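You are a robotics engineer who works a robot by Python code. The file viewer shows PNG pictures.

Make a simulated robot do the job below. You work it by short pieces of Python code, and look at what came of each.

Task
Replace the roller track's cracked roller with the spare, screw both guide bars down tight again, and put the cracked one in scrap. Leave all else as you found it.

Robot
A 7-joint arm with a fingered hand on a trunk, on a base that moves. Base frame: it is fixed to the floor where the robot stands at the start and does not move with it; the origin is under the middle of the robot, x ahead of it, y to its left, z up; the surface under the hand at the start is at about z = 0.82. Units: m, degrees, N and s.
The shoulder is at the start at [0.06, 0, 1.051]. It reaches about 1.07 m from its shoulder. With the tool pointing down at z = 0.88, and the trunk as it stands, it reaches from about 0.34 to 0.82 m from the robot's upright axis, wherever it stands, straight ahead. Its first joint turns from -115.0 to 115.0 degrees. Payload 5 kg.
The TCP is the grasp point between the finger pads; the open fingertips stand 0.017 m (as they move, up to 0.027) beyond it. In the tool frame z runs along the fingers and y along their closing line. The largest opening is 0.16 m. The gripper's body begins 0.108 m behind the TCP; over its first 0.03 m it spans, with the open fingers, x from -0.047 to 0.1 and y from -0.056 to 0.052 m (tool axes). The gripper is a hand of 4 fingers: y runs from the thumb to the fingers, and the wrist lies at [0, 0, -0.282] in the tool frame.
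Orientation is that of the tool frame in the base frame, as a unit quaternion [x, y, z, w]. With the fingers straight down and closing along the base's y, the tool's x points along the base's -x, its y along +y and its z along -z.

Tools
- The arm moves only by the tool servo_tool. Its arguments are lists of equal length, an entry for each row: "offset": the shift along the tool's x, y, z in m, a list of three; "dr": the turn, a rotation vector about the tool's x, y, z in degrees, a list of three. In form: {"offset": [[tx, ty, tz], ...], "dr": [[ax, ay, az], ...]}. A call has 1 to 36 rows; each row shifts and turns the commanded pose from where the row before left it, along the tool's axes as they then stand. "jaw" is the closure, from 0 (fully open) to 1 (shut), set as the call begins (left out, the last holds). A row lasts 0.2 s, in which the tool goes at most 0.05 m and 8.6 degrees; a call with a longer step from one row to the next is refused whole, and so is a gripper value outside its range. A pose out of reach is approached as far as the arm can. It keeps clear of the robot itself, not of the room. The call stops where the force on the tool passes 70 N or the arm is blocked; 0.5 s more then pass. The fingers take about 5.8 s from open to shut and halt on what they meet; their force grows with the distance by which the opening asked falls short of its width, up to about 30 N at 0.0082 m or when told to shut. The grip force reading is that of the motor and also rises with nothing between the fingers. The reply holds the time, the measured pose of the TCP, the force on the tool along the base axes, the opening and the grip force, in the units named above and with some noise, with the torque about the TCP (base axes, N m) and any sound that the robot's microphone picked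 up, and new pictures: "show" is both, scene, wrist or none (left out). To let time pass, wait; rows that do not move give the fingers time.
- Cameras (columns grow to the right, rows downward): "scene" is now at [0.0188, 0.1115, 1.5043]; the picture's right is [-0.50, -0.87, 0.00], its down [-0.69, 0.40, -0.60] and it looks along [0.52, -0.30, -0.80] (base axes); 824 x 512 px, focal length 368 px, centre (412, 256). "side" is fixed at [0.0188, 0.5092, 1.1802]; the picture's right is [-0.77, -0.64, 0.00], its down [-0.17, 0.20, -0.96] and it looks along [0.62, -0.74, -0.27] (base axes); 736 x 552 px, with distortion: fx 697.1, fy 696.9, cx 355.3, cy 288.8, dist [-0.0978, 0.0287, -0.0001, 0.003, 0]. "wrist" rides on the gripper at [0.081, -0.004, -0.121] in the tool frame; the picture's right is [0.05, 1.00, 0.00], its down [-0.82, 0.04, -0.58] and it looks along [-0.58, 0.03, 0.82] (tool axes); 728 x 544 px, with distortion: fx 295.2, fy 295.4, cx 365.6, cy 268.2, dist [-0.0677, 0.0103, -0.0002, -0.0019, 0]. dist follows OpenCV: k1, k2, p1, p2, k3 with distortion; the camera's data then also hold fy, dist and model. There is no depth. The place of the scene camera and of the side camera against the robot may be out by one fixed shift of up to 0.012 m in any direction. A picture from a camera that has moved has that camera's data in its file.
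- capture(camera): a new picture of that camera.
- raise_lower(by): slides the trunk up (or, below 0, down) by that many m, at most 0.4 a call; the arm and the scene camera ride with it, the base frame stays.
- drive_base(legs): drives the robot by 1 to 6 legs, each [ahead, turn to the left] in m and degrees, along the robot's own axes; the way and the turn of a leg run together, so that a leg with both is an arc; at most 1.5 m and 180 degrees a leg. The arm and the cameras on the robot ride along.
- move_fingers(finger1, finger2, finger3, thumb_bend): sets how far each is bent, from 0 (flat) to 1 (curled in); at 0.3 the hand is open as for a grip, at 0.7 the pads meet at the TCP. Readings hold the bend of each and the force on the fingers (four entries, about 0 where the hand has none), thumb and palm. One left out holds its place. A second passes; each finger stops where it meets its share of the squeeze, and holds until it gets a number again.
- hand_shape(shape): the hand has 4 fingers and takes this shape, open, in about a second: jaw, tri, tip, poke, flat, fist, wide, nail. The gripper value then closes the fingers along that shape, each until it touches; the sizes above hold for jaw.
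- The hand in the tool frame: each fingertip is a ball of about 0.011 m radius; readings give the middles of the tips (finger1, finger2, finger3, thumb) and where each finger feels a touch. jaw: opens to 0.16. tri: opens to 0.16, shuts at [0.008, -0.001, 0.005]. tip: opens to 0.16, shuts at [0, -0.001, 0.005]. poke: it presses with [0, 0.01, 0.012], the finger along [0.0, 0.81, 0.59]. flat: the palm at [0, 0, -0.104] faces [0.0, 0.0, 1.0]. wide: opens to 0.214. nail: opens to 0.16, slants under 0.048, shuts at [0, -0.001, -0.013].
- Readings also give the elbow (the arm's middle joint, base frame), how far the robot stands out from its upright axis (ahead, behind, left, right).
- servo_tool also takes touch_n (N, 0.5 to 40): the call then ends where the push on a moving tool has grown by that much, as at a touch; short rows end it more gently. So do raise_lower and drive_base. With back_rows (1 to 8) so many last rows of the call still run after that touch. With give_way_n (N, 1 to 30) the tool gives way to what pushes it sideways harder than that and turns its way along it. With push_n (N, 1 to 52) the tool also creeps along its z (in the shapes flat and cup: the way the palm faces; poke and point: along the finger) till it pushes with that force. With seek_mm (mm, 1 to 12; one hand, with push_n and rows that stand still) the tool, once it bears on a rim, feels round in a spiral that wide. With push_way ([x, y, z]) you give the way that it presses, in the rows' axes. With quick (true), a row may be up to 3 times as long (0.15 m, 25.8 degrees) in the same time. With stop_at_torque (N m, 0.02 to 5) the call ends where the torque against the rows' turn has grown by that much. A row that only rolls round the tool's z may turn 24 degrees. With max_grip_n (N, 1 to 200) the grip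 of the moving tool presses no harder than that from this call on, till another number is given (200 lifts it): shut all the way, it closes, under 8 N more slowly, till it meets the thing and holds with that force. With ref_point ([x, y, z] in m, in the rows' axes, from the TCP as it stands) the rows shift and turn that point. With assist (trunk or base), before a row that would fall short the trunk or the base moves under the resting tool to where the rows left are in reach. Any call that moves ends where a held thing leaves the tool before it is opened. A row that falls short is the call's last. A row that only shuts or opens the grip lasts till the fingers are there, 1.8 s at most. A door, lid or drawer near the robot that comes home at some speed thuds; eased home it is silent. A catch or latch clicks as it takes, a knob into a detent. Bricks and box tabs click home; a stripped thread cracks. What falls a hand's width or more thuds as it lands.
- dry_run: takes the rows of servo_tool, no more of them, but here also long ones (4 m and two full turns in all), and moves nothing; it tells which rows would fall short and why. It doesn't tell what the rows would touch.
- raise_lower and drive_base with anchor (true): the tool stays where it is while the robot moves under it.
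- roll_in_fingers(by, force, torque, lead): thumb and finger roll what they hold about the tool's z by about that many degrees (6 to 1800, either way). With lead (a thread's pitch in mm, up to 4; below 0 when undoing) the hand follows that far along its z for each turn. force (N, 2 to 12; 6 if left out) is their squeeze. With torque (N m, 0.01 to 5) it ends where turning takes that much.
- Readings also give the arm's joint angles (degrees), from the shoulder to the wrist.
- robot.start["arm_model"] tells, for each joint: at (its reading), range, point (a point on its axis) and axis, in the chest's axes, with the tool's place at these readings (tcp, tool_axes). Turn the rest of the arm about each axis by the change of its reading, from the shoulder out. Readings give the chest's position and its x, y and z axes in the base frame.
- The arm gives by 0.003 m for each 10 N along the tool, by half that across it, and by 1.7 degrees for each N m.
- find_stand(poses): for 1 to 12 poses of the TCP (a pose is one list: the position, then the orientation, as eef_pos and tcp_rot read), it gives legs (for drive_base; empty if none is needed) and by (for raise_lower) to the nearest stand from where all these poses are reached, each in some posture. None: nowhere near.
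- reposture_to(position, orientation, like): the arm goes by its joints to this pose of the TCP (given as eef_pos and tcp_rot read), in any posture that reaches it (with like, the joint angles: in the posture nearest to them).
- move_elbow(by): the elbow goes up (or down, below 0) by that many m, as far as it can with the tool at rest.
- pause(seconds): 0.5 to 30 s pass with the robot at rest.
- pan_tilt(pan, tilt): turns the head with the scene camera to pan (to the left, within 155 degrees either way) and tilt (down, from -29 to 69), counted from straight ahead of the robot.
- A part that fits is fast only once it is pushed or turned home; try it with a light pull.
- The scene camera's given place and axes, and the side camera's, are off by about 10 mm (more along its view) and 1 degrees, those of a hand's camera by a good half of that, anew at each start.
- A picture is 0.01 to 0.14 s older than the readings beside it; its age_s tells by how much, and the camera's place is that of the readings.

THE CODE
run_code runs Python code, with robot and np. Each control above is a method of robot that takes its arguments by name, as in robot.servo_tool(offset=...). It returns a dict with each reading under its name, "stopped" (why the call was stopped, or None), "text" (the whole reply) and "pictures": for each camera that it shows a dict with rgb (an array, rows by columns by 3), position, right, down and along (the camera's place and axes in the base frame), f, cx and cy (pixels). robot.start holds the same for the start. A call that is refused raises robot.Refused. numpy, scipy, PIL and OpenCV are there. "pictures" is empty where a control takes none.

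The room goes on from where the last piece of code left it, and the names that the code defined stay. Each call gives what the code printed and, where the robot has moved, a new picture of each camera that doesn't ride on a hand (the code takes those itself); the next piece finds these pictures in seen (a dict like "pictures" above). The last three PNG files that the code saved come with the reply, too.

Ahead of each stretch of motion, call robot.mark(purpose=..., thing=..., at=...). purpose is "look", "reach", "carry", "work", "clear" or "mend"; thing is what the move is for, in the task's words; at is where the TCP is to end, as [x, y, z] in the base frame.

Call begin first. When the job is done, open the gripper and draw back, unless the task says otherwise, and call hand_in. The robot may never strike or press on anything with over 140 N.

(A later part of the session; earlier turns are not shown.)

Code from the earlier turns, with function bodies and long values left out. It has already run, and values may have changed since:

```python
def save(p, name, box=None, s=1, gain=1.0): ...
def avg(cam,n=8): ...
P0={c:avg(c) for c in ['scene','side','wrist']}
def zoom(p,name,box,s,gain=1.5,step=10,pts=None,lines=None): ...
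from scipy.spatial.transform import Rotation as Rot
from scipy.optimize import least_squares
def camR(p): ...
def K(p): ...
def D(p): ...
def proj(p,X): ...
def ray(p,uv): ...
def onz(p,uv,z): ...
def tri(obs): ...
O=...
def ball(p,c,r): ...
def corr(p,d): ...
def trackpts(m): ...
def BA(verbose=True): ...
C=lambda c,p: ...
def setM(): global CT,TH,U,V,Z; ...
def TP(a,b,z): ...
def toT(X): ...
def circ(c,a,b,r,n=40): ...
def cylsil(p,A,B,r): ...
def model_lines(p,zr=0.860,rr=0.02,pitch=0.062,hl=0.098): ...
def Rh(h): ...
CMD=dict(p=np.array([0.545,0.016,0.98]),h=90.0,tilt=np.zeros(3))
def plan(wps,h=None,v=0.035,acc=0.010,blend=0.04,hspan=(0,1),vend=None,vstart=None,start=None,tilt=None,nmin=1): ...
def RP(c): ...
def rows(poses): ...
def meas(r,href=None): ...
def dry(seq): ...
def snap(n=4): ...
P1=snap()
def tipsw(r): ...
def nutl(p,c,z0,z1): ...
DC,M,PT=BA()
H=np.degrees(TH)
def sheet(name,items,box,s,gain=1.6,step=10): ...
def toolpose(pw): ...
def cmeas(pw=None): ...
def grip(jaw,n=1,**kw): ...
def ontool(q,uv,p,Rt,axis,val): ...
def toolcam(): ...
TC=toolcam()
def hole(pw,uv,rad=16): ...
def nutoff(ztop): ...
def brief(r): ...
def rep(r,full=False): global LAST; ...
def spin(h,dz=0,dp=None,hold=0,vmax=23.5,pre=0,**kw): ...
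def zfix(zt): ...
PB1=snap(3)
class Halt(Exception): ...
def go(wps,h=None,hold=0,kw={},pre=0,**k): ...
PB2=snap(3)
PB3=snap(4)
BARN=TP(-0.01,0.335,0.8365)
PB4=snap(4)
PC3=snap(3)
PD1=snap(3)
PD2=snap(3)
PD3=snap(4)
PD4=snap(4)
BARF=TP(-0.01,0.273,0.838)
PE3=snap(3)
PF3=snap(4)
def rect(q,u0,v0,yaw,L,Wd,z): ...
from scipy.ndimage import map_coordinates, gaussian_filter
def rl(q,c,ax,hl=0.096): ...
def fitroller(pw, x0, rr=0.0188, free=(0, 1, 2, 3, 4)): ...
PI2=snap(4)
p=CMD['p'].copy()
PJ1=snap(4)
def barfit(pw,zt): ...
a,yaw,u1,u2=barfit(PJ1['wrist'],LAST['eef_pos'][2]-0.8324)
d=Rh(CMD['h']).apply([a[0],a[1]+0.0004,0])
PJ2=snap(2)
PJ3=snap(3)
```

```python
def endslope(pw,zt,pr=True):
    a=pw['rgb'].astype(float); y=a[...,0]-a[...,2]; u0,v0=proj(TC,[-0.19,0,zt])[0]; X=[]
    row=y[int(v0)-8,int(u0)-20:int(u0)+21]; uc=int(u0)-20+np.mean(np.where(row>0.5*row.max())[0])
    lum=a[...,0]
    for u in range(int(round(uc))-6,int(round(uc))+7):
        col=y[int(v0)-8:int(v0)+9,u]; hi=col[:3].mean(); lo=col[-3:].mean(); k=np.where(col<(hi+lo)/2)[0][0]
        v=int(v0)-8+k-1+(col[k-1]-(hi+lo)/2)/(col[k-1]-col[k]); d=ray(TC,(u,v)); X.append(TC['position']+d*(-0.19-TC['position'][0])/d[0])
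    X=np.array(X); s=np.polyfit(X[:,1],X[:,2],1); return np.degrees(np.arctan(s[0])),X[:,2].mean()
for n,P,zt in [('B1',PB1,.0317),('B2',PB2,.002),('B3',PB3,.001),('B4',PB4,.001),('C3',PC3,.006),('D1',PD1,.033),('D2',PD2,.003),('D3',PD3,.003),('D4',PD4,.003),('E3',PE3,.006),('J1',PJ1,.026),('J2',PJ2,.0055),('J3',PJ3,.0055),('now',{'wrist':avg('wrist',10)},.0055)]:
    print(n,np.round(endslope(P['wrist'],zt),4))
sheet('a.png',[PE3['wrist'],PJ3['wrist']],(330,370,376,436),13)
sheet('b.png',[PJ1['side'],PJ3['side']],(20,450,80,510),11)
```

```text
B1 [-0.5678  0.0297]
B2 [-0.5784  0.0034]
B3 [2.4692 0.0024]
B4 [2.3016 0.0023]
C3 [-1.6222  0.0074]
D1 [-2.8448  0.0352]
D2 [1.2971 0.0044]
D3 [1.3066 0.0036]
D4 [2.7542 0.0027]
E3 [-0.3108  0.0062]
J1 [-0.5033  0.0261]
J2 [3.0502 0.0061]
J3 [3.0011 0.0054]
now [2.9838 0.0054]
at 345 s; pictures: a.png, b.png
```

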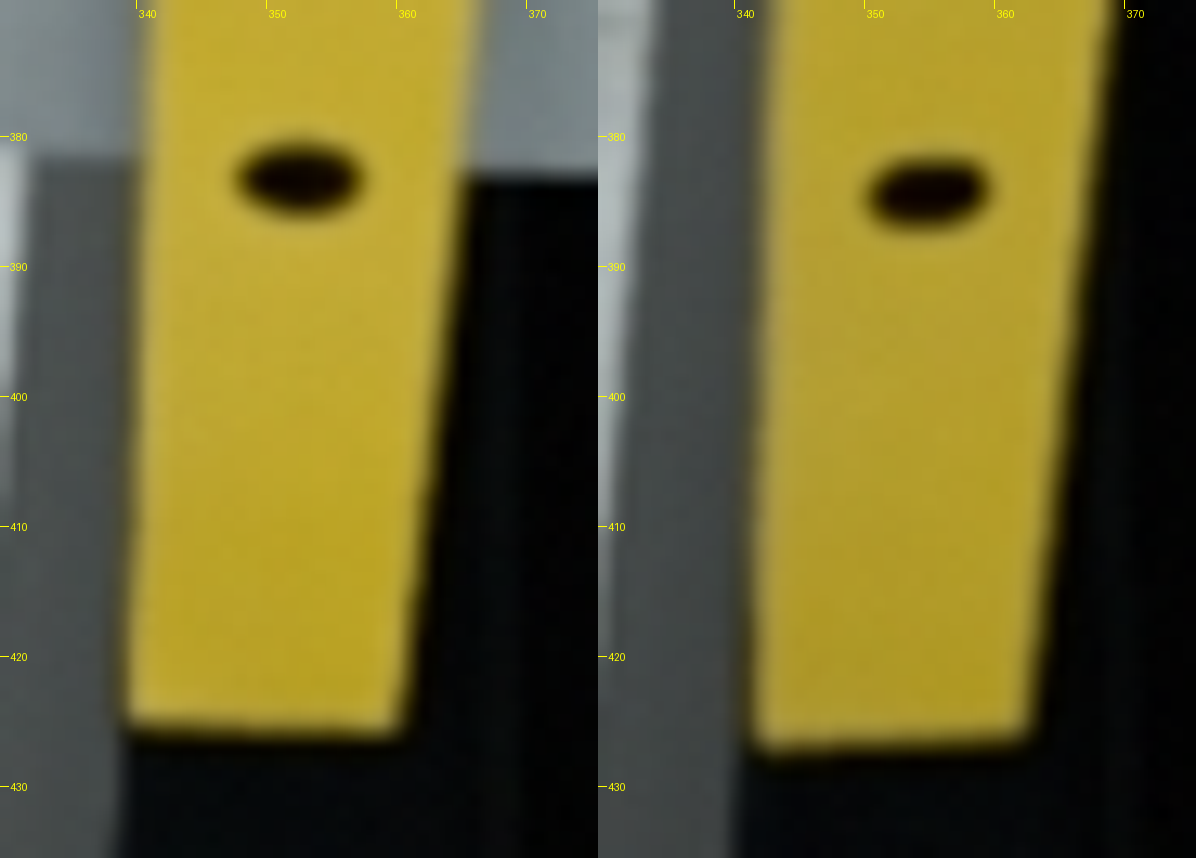

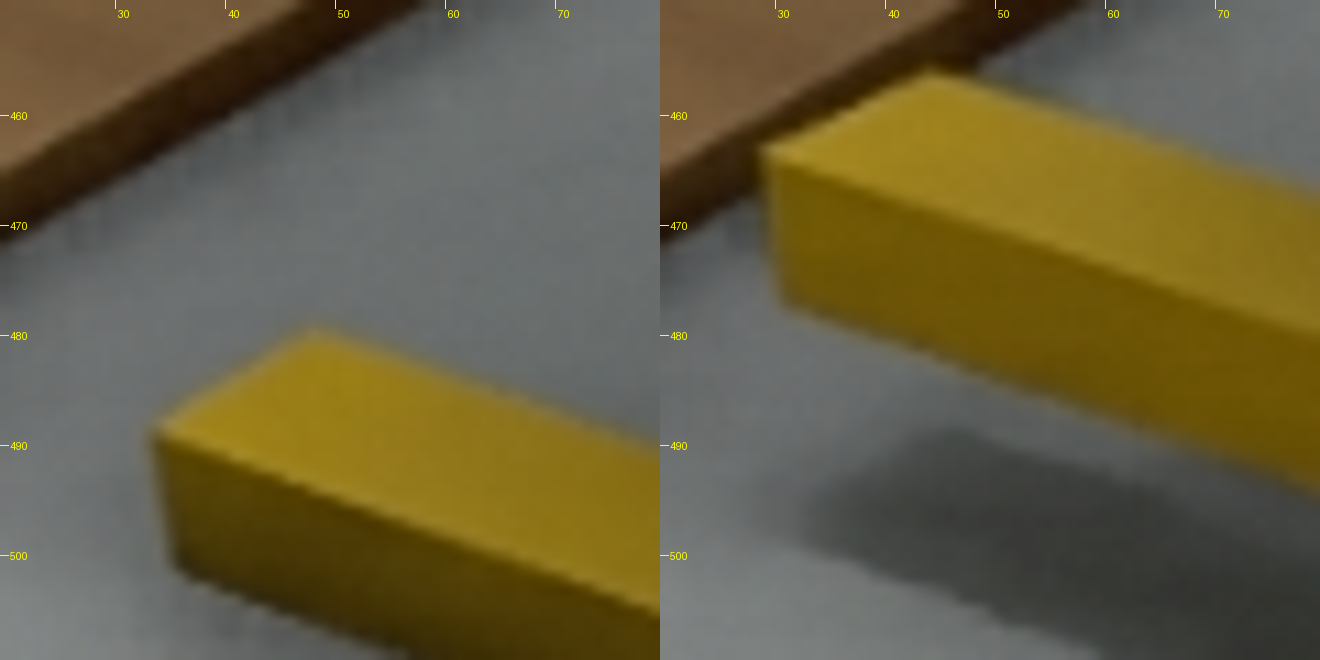

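```python
tl=-3.3*V; tgt=dict(h=H+0.1,tilt=tl); T=TP(0.1102,0.0013,0.9005+0.014)-RP(tgt).apply([0.0008,0.0004,0.0055])
p=CMD['p'].copy()
go([[p[0],p[1],0.95],[T[0],T[1],0.95],T],tgt['h'],tilt=tl,v=0.028,acc=0.004,blend=[0.03,0.02],hspan=(0.2,0.9))
PK1=snap(6); RK1=LAST; barfit(PK1['wrist'],0.0055); print(endslope(PK1['wrist'],0.0055))
def trackfit(pw,side=1,show=None,rolls=(1,3,4,5)):
    # pose of the wrist camera against the unchanged rollers (index by v, 2 is the swapped one)
    a=pw['rgb'].astype(float); g=gaussian_filter((a[...,1]-a[...,0])/(a.sum(2)+40),0.6); q0=C('wrist',pw); x=np.zeros(4); rr=0.0188; p0,R0=toolpose(pw)
    def cam(x):
        q=dict(q0); Rz=Rot.from_rotvec([0,0,x[3]]); q['position']=p0+Rz.apply(q0['position']-p0)+x[:3]
        for k in ('right','down','along'): q[k]=Rz.apply(q0[k])
        return q
    def model(x):
        q=cam(x); X=[];N=[]
        for i in (0,1,2,3,4,5):
            c=TP(0,(i-2.5)*0.062,0.859); w=q['position']-c; w-=U*(w@U); L=np.linalg.norm(w); w/=L; n=np.cross(U,w); cs=rr/L; sn=np.sqrt(1-cs*cs)
            for t in side*np.linspace(-0.04,0.088,20):
                for sg in (1,-1): d=cs*w+sg*sn*n; X.append(c+t*U+rr*d); N.append(d)
            if i in rolls:
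                for ph in np.linspace(-0.8,0.8,21): X.append(c+side*0.093*U+rr*(np.cos(ph)*w+np.sin(ph)*n)); N.append(side*U)
        X=np.array(X); uv=proj(q,X); nn=proj(q,X+1e-4*np.array(N))-uv; return uv,nn/np.linalg.norm(nn,axis=1)[:,None]
    for rng in (6,3,2):
        uv,nn=model(x); s=np.arange(-rng,rng+.01,0.2); Pp=uv[:,None]+nn[:,None]*s[None,:,None]
        pr=map_coordinates(g,[Pp[...,1],Pp[...,0]],order=1,mode='nearest'); gr=-np.gradient(gaussian_filter(pr,(0,3)),axis=1); k=gr.argmax(1)
        ok=(gr.max(1)>0.006)&(k>0)&(k<len(s)-1)&(uv[:,0]>5)&(uv[:,0]<722)&(uv[:,1]>5)&(uv[:,1]<450)
        E=uv+nn*s[k][:,None]
        so=least_squares(lambda y:np.r_[(((model(y)[0]-E)*nn).sum(1))[ok],y[2]/0.0002,y[3]/0.001],x,loss='soft_l1',f_scale=0.5,x_scale=0.001); x=so.x
    p=p0+x[:3]; R=Rot.from_rotvec([0,0,x[3]])*R0
    print('   fit dU,dV,dZ mm',np.round(1000*np.array([x[:3]@U,x[:3]@V,x[2]]),1),'yaw %.2f'%np.degrees(x[3]),'n',ok.sum(),'rms %.2f'%np.sqrt(np.mean(so.fun**2)))
    if show: zoom(pw,show,(0,0,728,460),1.9,1.5,40,pts=E[ok])
    return cam(x),p,R
for P,uv,uv2 in ((PD1,(365.8,230.6),(356.6,353.5)),(PD3,(364.2,263.7),(354.4,387.5))):
    q,p,R=trackfit(P['wrist']); print('stud',toT(onz(q,uv,0.8963)),'pin hole',toT(onz(q,uv2,0.8814)))
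for P,zt in ((PD4,0.0033),(PK1,0.0055)):
    a,yaw,u1,u2=barfit(P['wrist'],zt); q,p,R=trackfit(P['wrist'],show='b.png'); print('hole',toT(p+R.apply(a)),'pin hole',toT(p+R.apply(onz(TC,u2,zt))))
sheet('a.png',[PD4['side'],PK1['side']],(130,275,350,415),5)
```

```text
t 350.0 None T [0.1096 0.0001 0.9192] h 15 tilt [ 0.7 -3.3] F [0.3, 0.3, -0.5] Mz -0.01 gap 0.0166 touch [[0.0297, 0.0088, 0.0051], [-0.0006, 0.0088, 0.0056], [-0.0298, 0.0094, 0.0054], [-0.0007, -0.0097, 0.0032]] []
   px [364.1 242.2] [355.3 383.6] centre mm [ 0.7 -0.1  5.5] dist 122.8 yaw -0.17
(np.float64(3.643578007335309), np.float64(0.0073606801230582854))
   fit dU,dV,dZ mm [-2.5 -0.5 -1. ] yaw -0.13 n 144 rms 0.80
stud [ 0.1086 -0.0001  0.8963] pin hole [ 0.1081 -0.1225  0.8814]
   fit dU,dV,dZ mm [-3.  -0.3 -0.3] yaw -0.22 n 118 rms 0.82
stud [ 0.1088 -0.0009  0.8963] pin hole [ 0.1081 -0.1243  0.8814]
   px [363.4 245.2] [353.7 388.1] centre mm [ 0.2 -0.4  3.3] dist 125.1 yaw 0.21
   fit dU,dV,dZ mm [-3.1 -1.1 -1.4] yaw -0.08 n 136 rms 0.81
hole [ 0.1081 -0.0005  0.9154] pin hole [ 0.1075 -0.1256  0.9156]
   px [364.1 242.2] [355.3 383.6] centre mm [ 0.7 -0.1  5.5] dist 122.8 yaw -0.17
   fit dU,dV,dZ mm [-2.4 -0.3 -0.1] yaw -0.07 n 151 rms 0.62
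hole [ 0.1062 -0.001   0.9136] pin hole [ 0.107  -0.1238  0.9136]
at 350 s; pictures: scene, side, b.png, a.png
```

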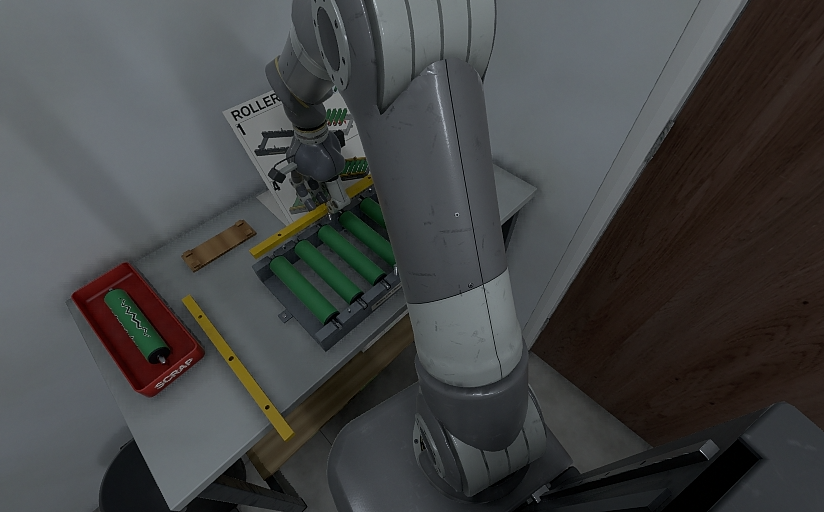

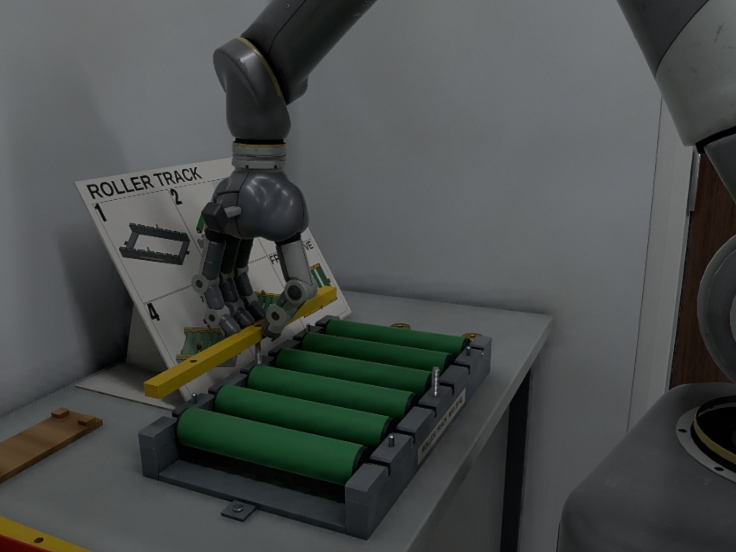

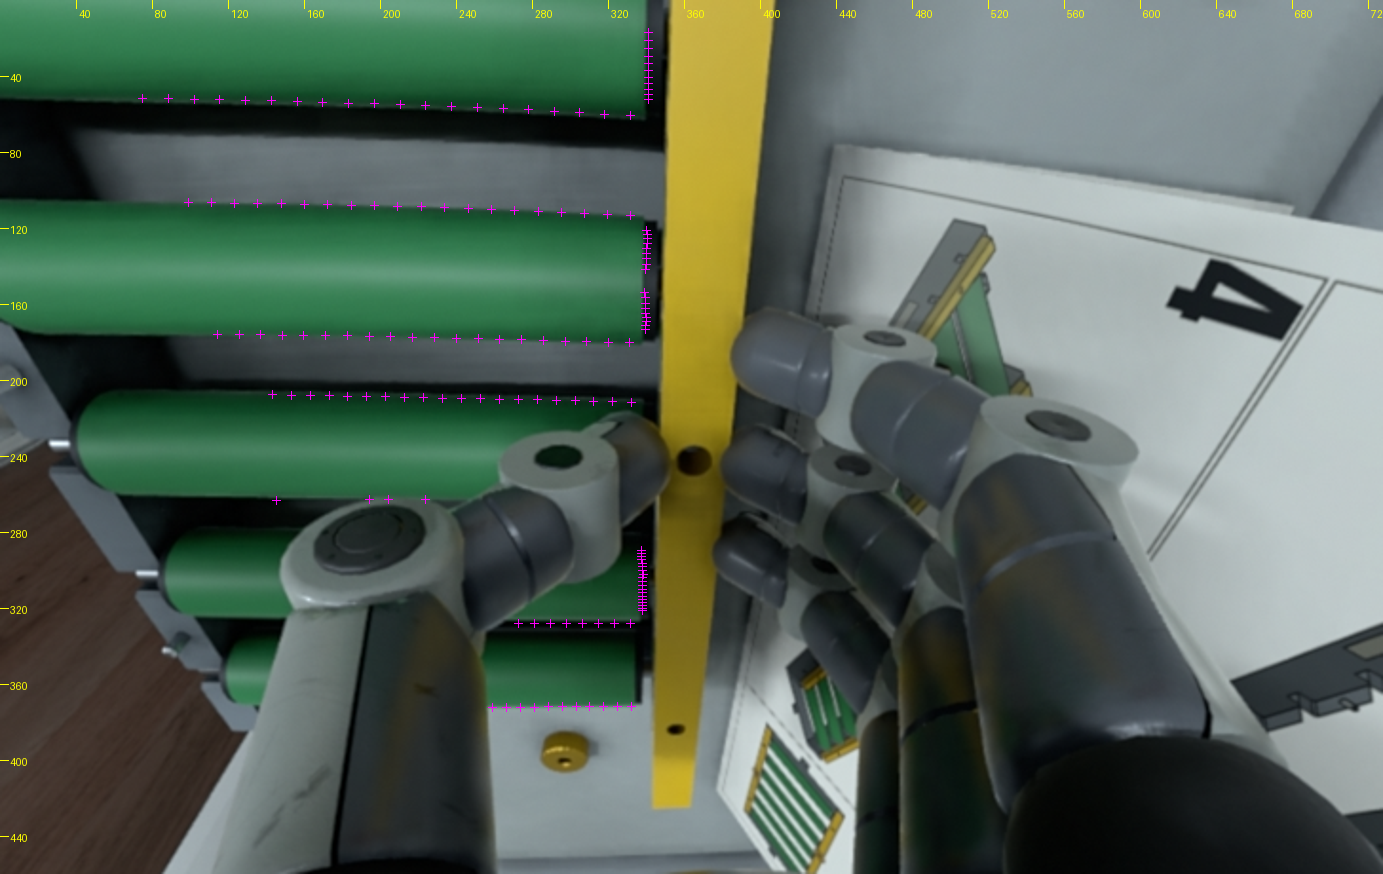

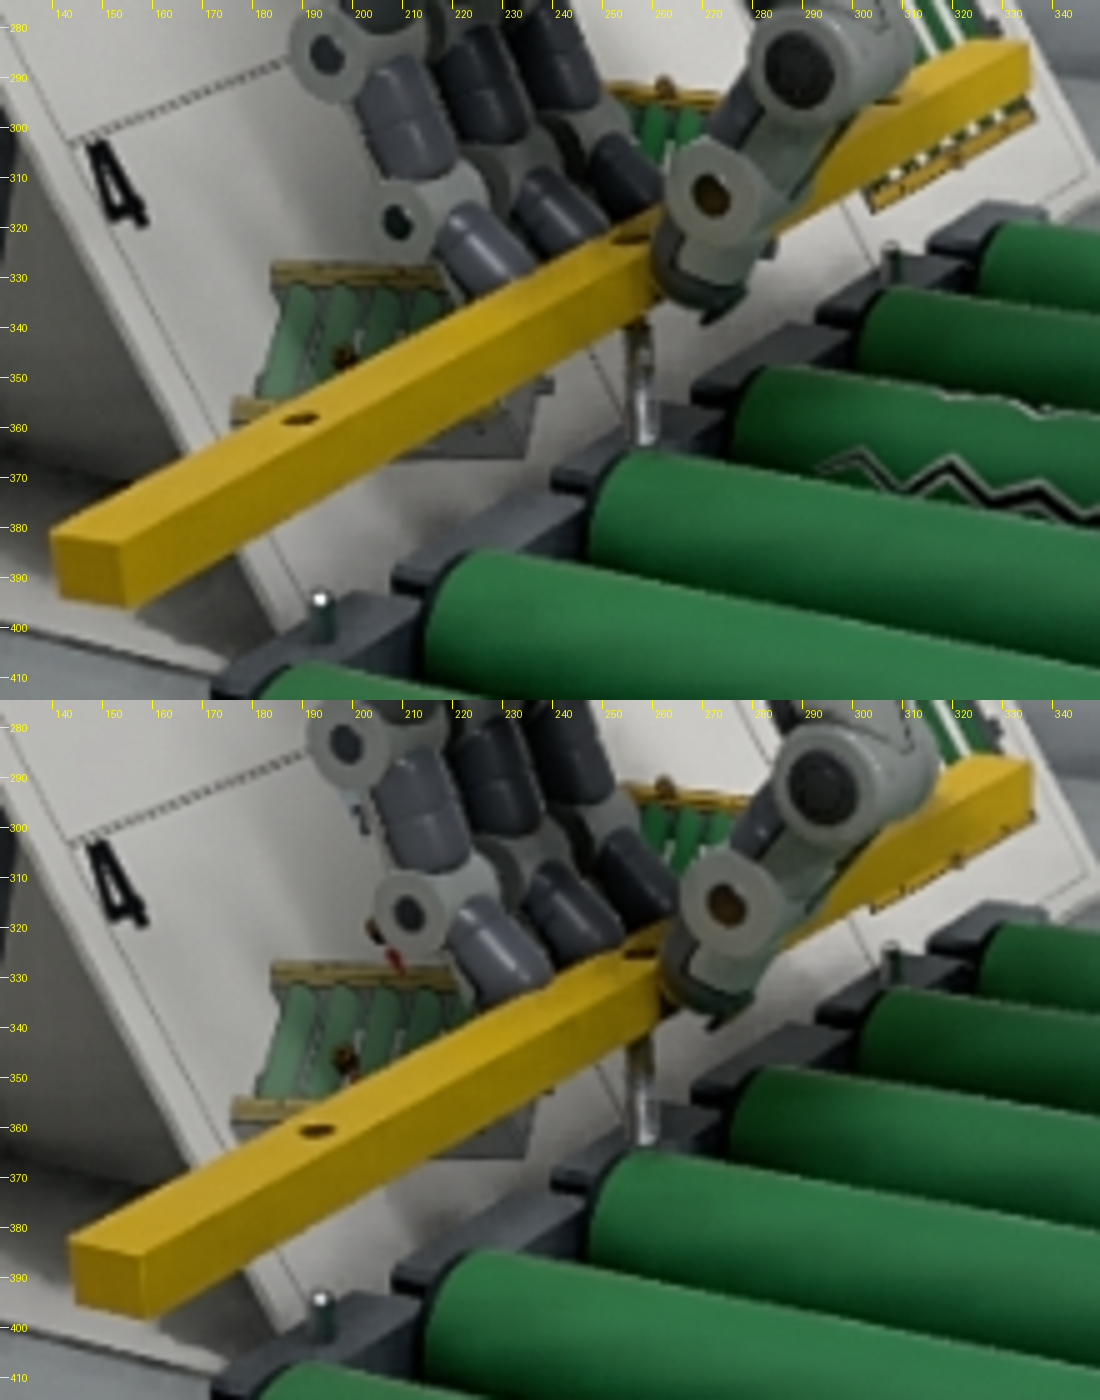

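```python
q=C('side',PK1['side'])
def sidecheck(q,obs):
    for k,uv in obs.items():
        X0=PT[k]; ref=np.array(O['side'][k])-proj(q,X0)[0]
        so=least_squares(lambda y:proj(q,X0+y[0]*U+y[1]*Z)[0]+ref-uv,[0,0.03],x_scale=0.001)
        print(k,'dU mm %.1f'%(so.x[0]*1000),'z %.4f'%(X0[2]+so.x[1]))
sidecheck(q,dict(flo=(143.2,382.6),fli=(157.6,385.6),fhl=(192.8,360.7),fs=(257.5,325.3),fri=(335.8,287.2)))
sheet('a.png',[P0['scene'],PK1['scene']],(240,180,375,275),7)
zoom(PK1['side'],'b.png',(235,310,285,365),16)
```

```text
flo dU mm -3.1 z 0.9147
fli dU mm -3.5 z 0.9145
fhl dU mm -3.3 z 0.9145
fs dU mm -2.3 z 0.9143
fri dU mm -1.5 z 0.9131
at 350 s; pictures: a.png, b.png
```

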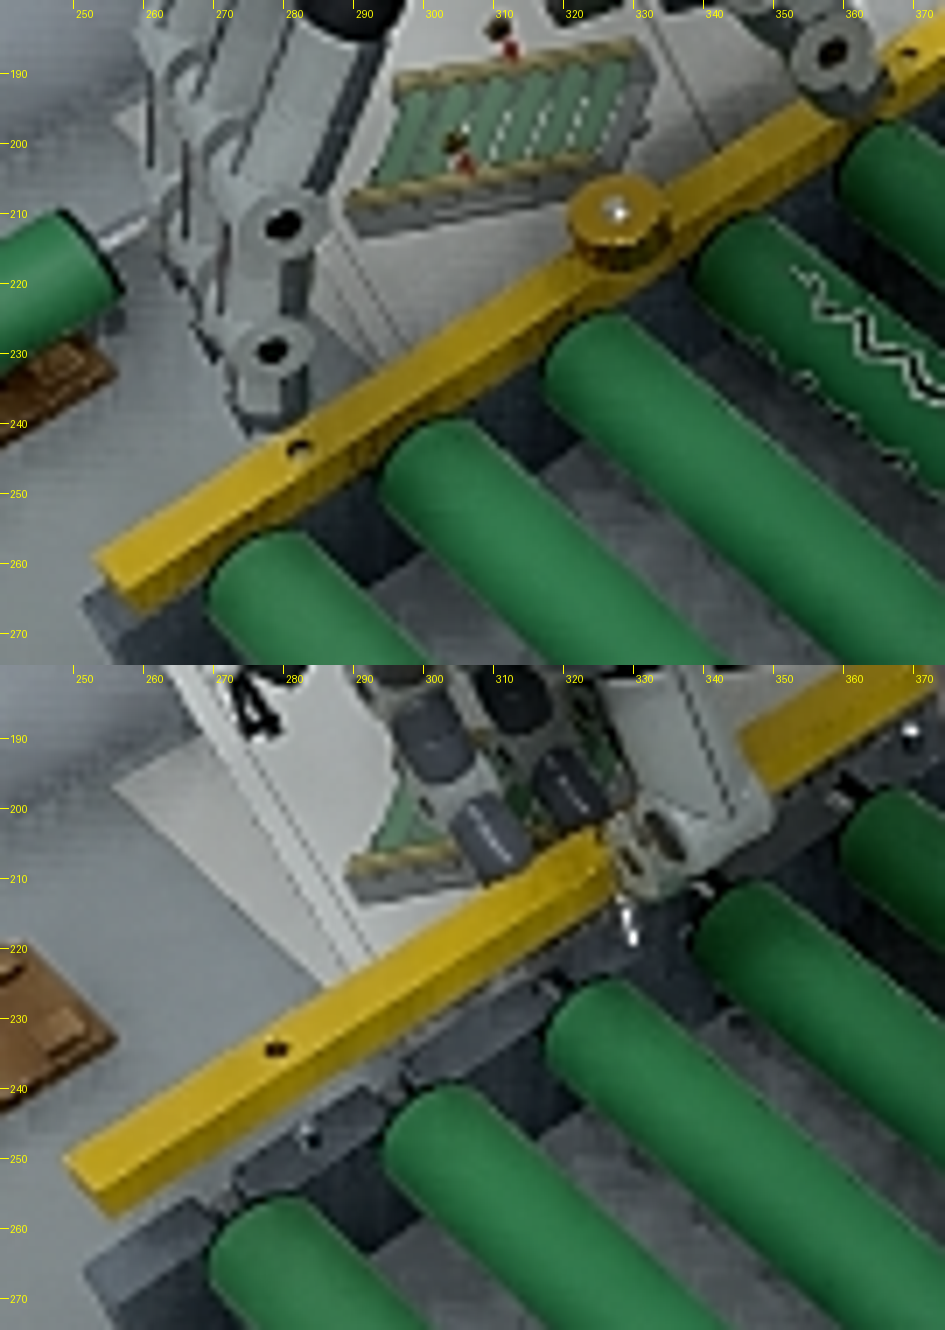

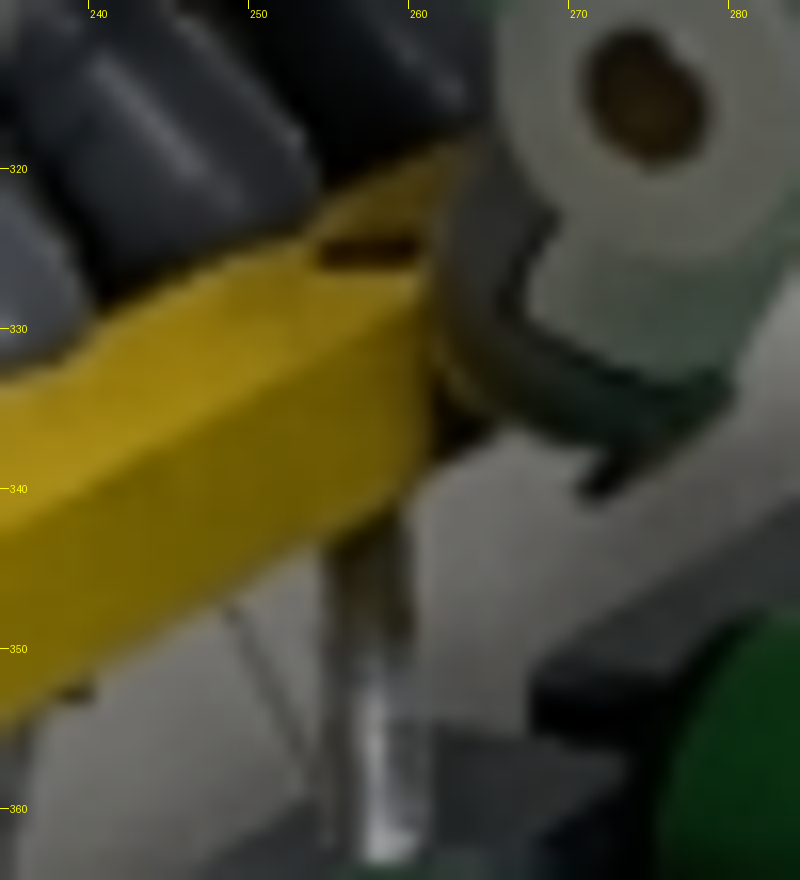

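```python
d=0.0021*U+0.0004*V
go([CMD['p']+d-0.001*Z,CMD['p']+d-0.019*Z],CMD['h']-0.35,hspan=(0,0.15),blend=0.0008,v=0.0015,acc=0.002,vstart=(0.006,0.001),touch_n=4,ok=True)
PK2=snap(5)
q,p,R=trackfit(PK2['wrist']); u2,_=hole(PK2['wrist'],(355,384),7); print('pin hole',toT(p+R.apply(onz(TC,u2,0.0055))))
zoom(PK2['side'],'a.png',(130,285,350,425),6)
zoom(PK2['wrist'],'b.png',(320,210,410,280),9,2.2)
```

```text
t 353.7 None T [0.1106 0.0008 0.9011] h 14 tilt [ 0.7 -3.2] F [0.2, 0.0, 0.1] Mz 0.01 gap 0.017 touch [[0.0302, 0.0087, 0.0052], [-0.0004, 0.0086, 0.0051], [-0.0303, 0.0095, 0.0047], [-0.0004, -0.0094, 0.003]] []
   fit dU,dV,dZ mm [-2.5 -0.7  0.1] yaw -0.12 n 125 rms 0.62
pin hole [ 0.1081 -0.123   0.8967]
at 354 s; pictures: scene, side, a.png, b.png
```

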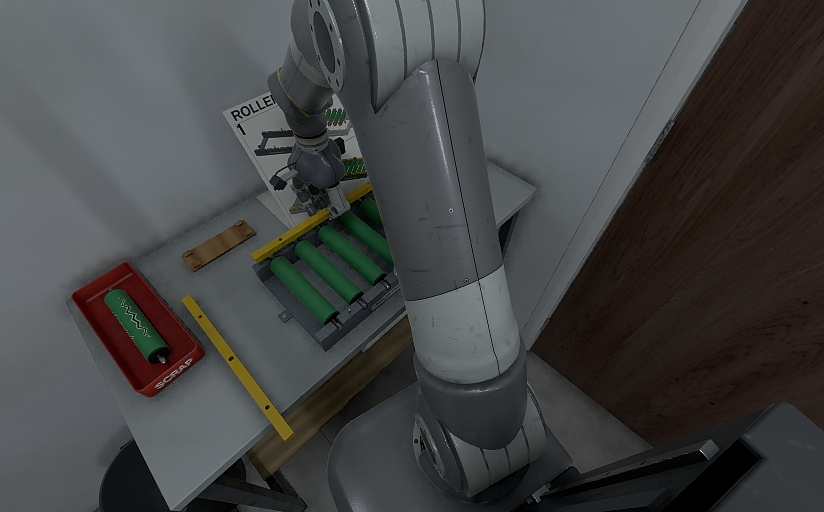

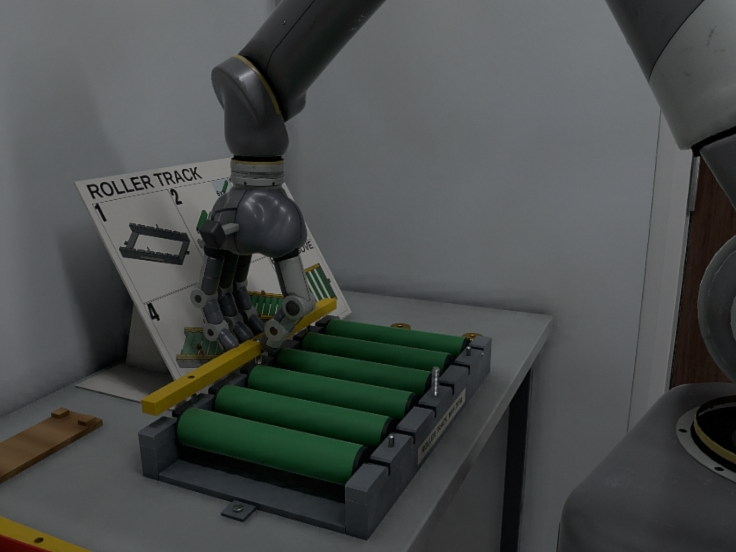

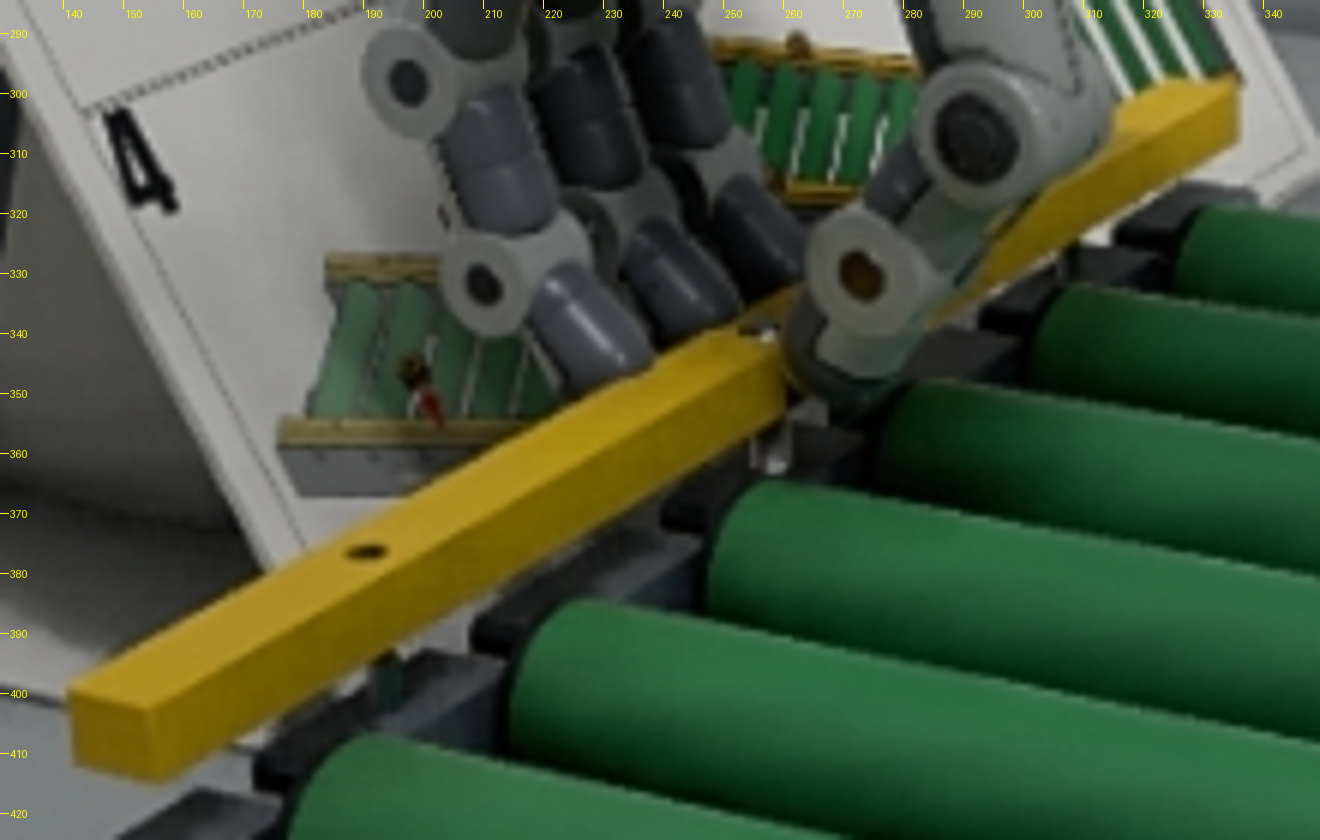

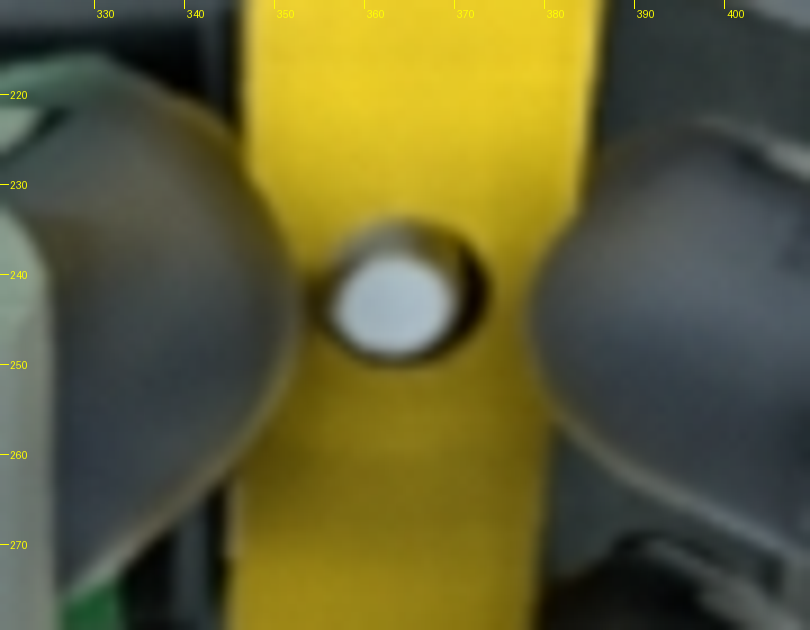

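```python
sidecheck(C('side',PK2['side']),dict(flo=(140.8,399.3),fli=(155.2,402.3),fhl=(190.6,376.3),fri=(335.8,298.0)))
go([CMD['p']-0.002*Z-0.0002*U,CMD['p']-0.019*Z-0.0002*U],CMD['h']+0.15,hspan=(0,0.15),blend=0.001,v=0.0013,acc=0.002,touch_n=5,ok=True)
PK3=snap(5)
sheet('a.png',[PD3['side'],PK3['side']],(130,295,350,445),5)
```

```text
flo dU mm 2.3 z 0.8964
fli dU mm 1.6 z 0.8964
fhl dU mm 1.2 z 0.8965
fri dU mm -1.2 z 0.8973
t 357.0 stopped in row 14: the force on the tool changed by as much as was asked; the commanded pose now lies on the row's line, as far along as the tool got T [0.1108 0.0007 0.8864] h 15 tilt [ 0.7 -3.2] F [0.2, 0.5, 0.9] Mz 0.06 gap 0.0171 touch [[0.03, 0.0089, 0.0056], [0.0002, 0.0094, 0.0049], [-0.0304, 0.0092, 0.0052], [-0.0002, -0.0086, 0.0032]] []
at 357 s; pictures: scene, side, a.png
```

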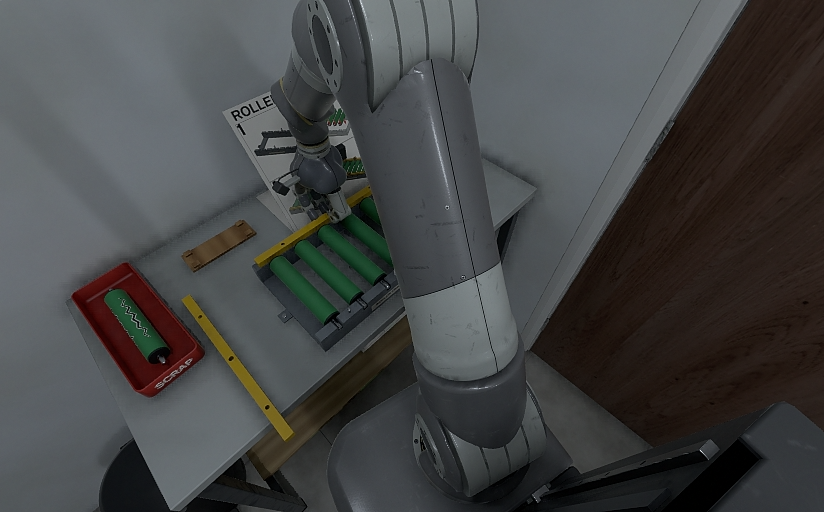

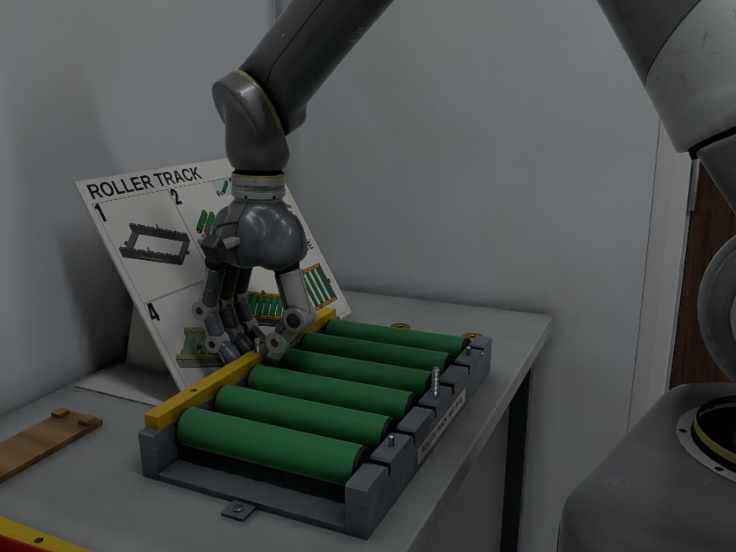

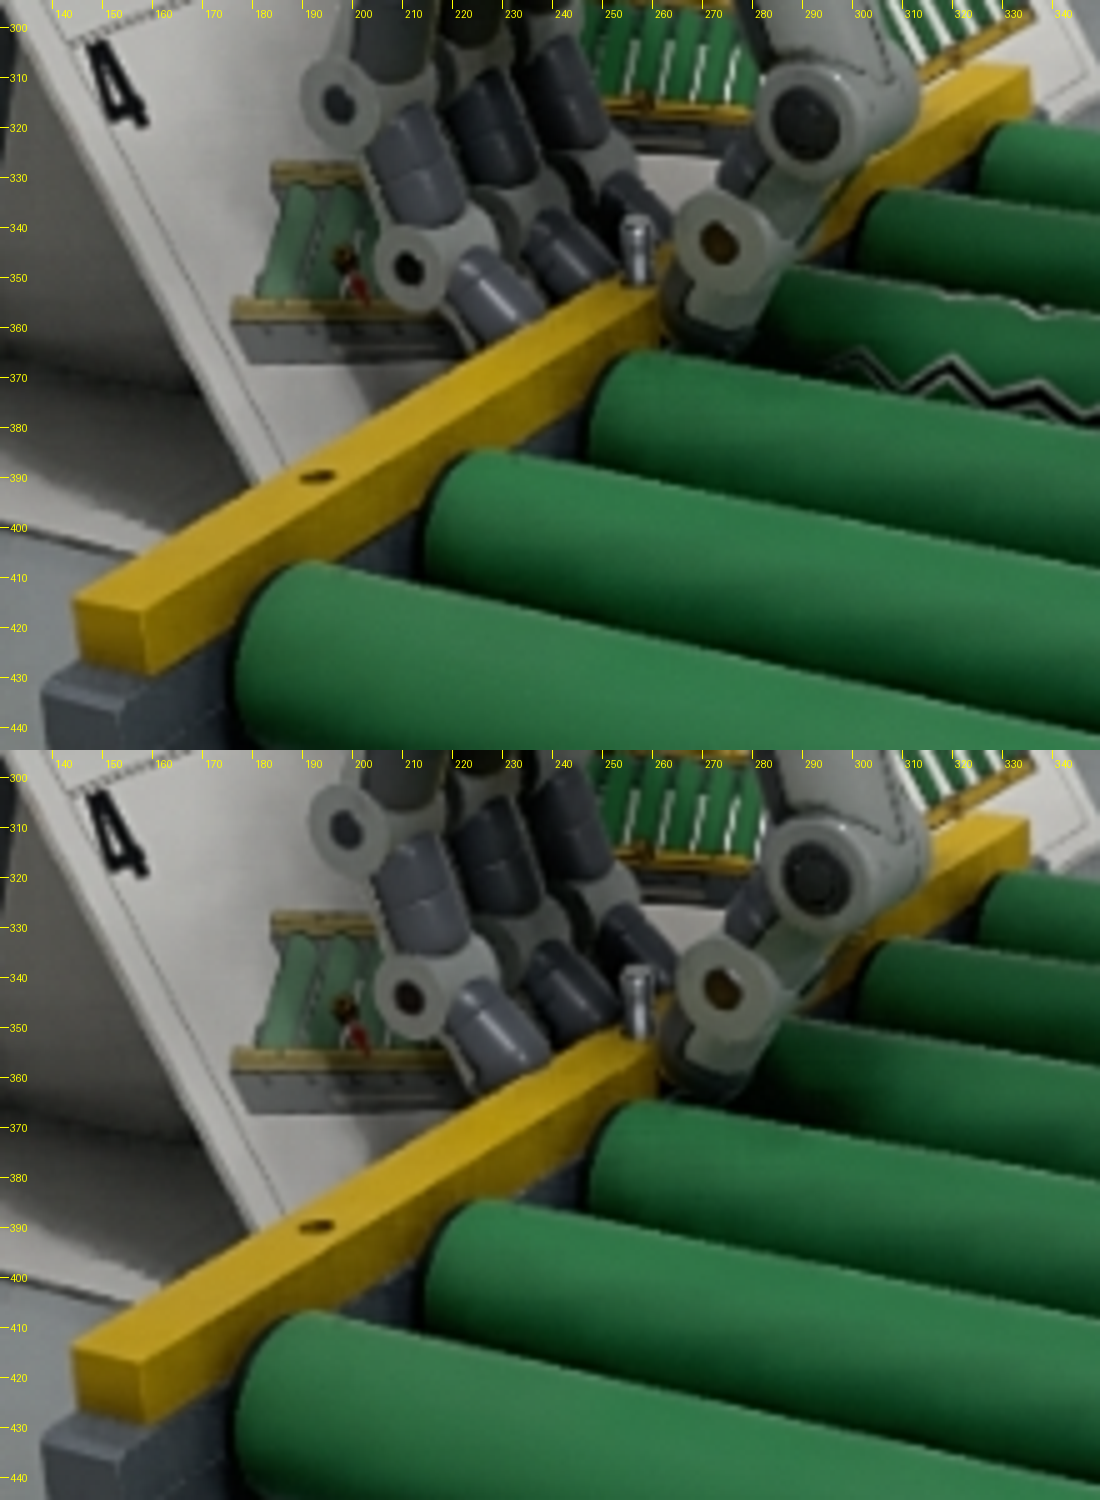

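```python
robot.mark(purpose='clear',thing='far guide bar',at=(CMD['p']+0.06*Z).tolist())
grip(0.79)
robot.mark(purpose='reach',thing='near guide bar',at=BARN.tolist())
p=CMD['p'].copy()
go([[p[0],p[1],0.95],[BARN[0],BARN[1],0.95],[BARN[0],BARN[1],0.858]],H-90,tilt=[0,0,0],v=0.03,acc=0.006,blend=[0.025,0.035],hspan=(0.1,0.8),jaw=0.775)
PL1=snap(3)
a,yaw,u1,u2=barfit(PL1['wrist'],LAST['eef_pos'][2]-0.8324)
assert np.abs(a[:2]).max()<0.004 and abs(yaw)<1.5
d=Rh(CMD['h']).apply([a[0],a[1]+0.0004,0])
go([CMD['p']+d-0.024*Z],CMD['h']-(yaw-0.2),v=0.004,acc=0.003,vend=(0.008,0.0012),touch_n=3,ok=True)
assert LAST['eef_pos'][2]<0.840
grip(0.96,max_grip_n=25); print(LAST['finger forces'],LAST['fingertips'])
PL2=snap(2); barfit(PL2['wrist'],0.0055)
assert 0.012<LAST['finger_gap']<0.019 and LAST['grasp_force']>12
robot.mark(purpose='carry',thing='near guide bar',at=TP(-M[4],0,0.887).tolist())
go([CMD['p']+0.025*Z],v=0.006,acc=0.002)
PL3=snap(5); a,yaw,u1,u2=barfit(PL3['wrist'],0.0055); print(endslope(PL3['wrist'],0.0055))
sheet('b.png',[PC3['wrist'],PL3['wrist']],(280,160,460,450),3.5)
```

```text
t 358.3 None T [0.1109 0.0007 0.886 ] h 15 tilt [ 0.6 -3.1] F [0.19, 0.14, 0.5] Mz 0.05 gap 0.0334 touch [] []
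t 363.0 None T [-0.0122  0.3355  0.8569] h -75 tilt [0.1 0.2] F [0.1, 0.5, -0.6] Mz -0.05 gap 0.0351 touch [] []
   px [364.4 223.7] [355.7 361.9] centre mm [ 1.2  0.1 24.5] dist 122.6 yaw -0.01
t 365.6 stopped in row 10: the force on the tool changed by as much as was asked; the commanded pose now lies on the row's line, as far along as the tool got T [-0.0099  0.3342  0.8383] h -75 tilt [0.1 0.2] F [0.6, 0.7, 0.7] Mz 0.0 gap 0.0351 touch [[0.0327, 0.0268, 0.0194]] []
t 366.9 None T [-0.01    0.3344  0.8382] h -75 tilt [0.1 0.2] F [0.0, 0.37, 1.15] Mz 0.01 gap 0.0128 touch [[0.0296, 0.0076, 0.0062], [-0.0006, 0.0081, 0.0067], [-0.0306, 0.0092, 0.0063], [0.0002, -0.0089, 0.005]] []
[7.4, 8.6, 7.4, 0.0, 23.5, 0.0] [[0.0297, 0.016, 0.0061], [-0.0008, 0.0159, 0.0067], [-0.0299, 0.0167, 0.0061], [0.0, -0.0192, 0.0039]]
   px [363.6 244.2] [355.1 384. ] centre mm [-0.5 -0.3  5.5] dist 122.2 yaw -0.20
t 368.6 None T [-0.0092  0.3345  0.8634] h -75 tilt [0.1 0.2] F [-0.2, 0.0, -1.9] Mz 0.04 gap 0.0129 touch [[0.0298, 0.0078, 0.0063], [-0.0001, 0.0076, 0.0054], [-0.0301, 0.0087, 0.0067], [-0.0001, -0.0094, 0.0036]] []
   px [363.5 244.3] [355.4 383.6] centre mm [-0.6 -0.3  5.5] dist 121.6 yaw -0.30
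(np.float64(-1.579716935578707), np.float64(0.007378791338274842))
at 369 s; pictures: scene, side, b.png
```

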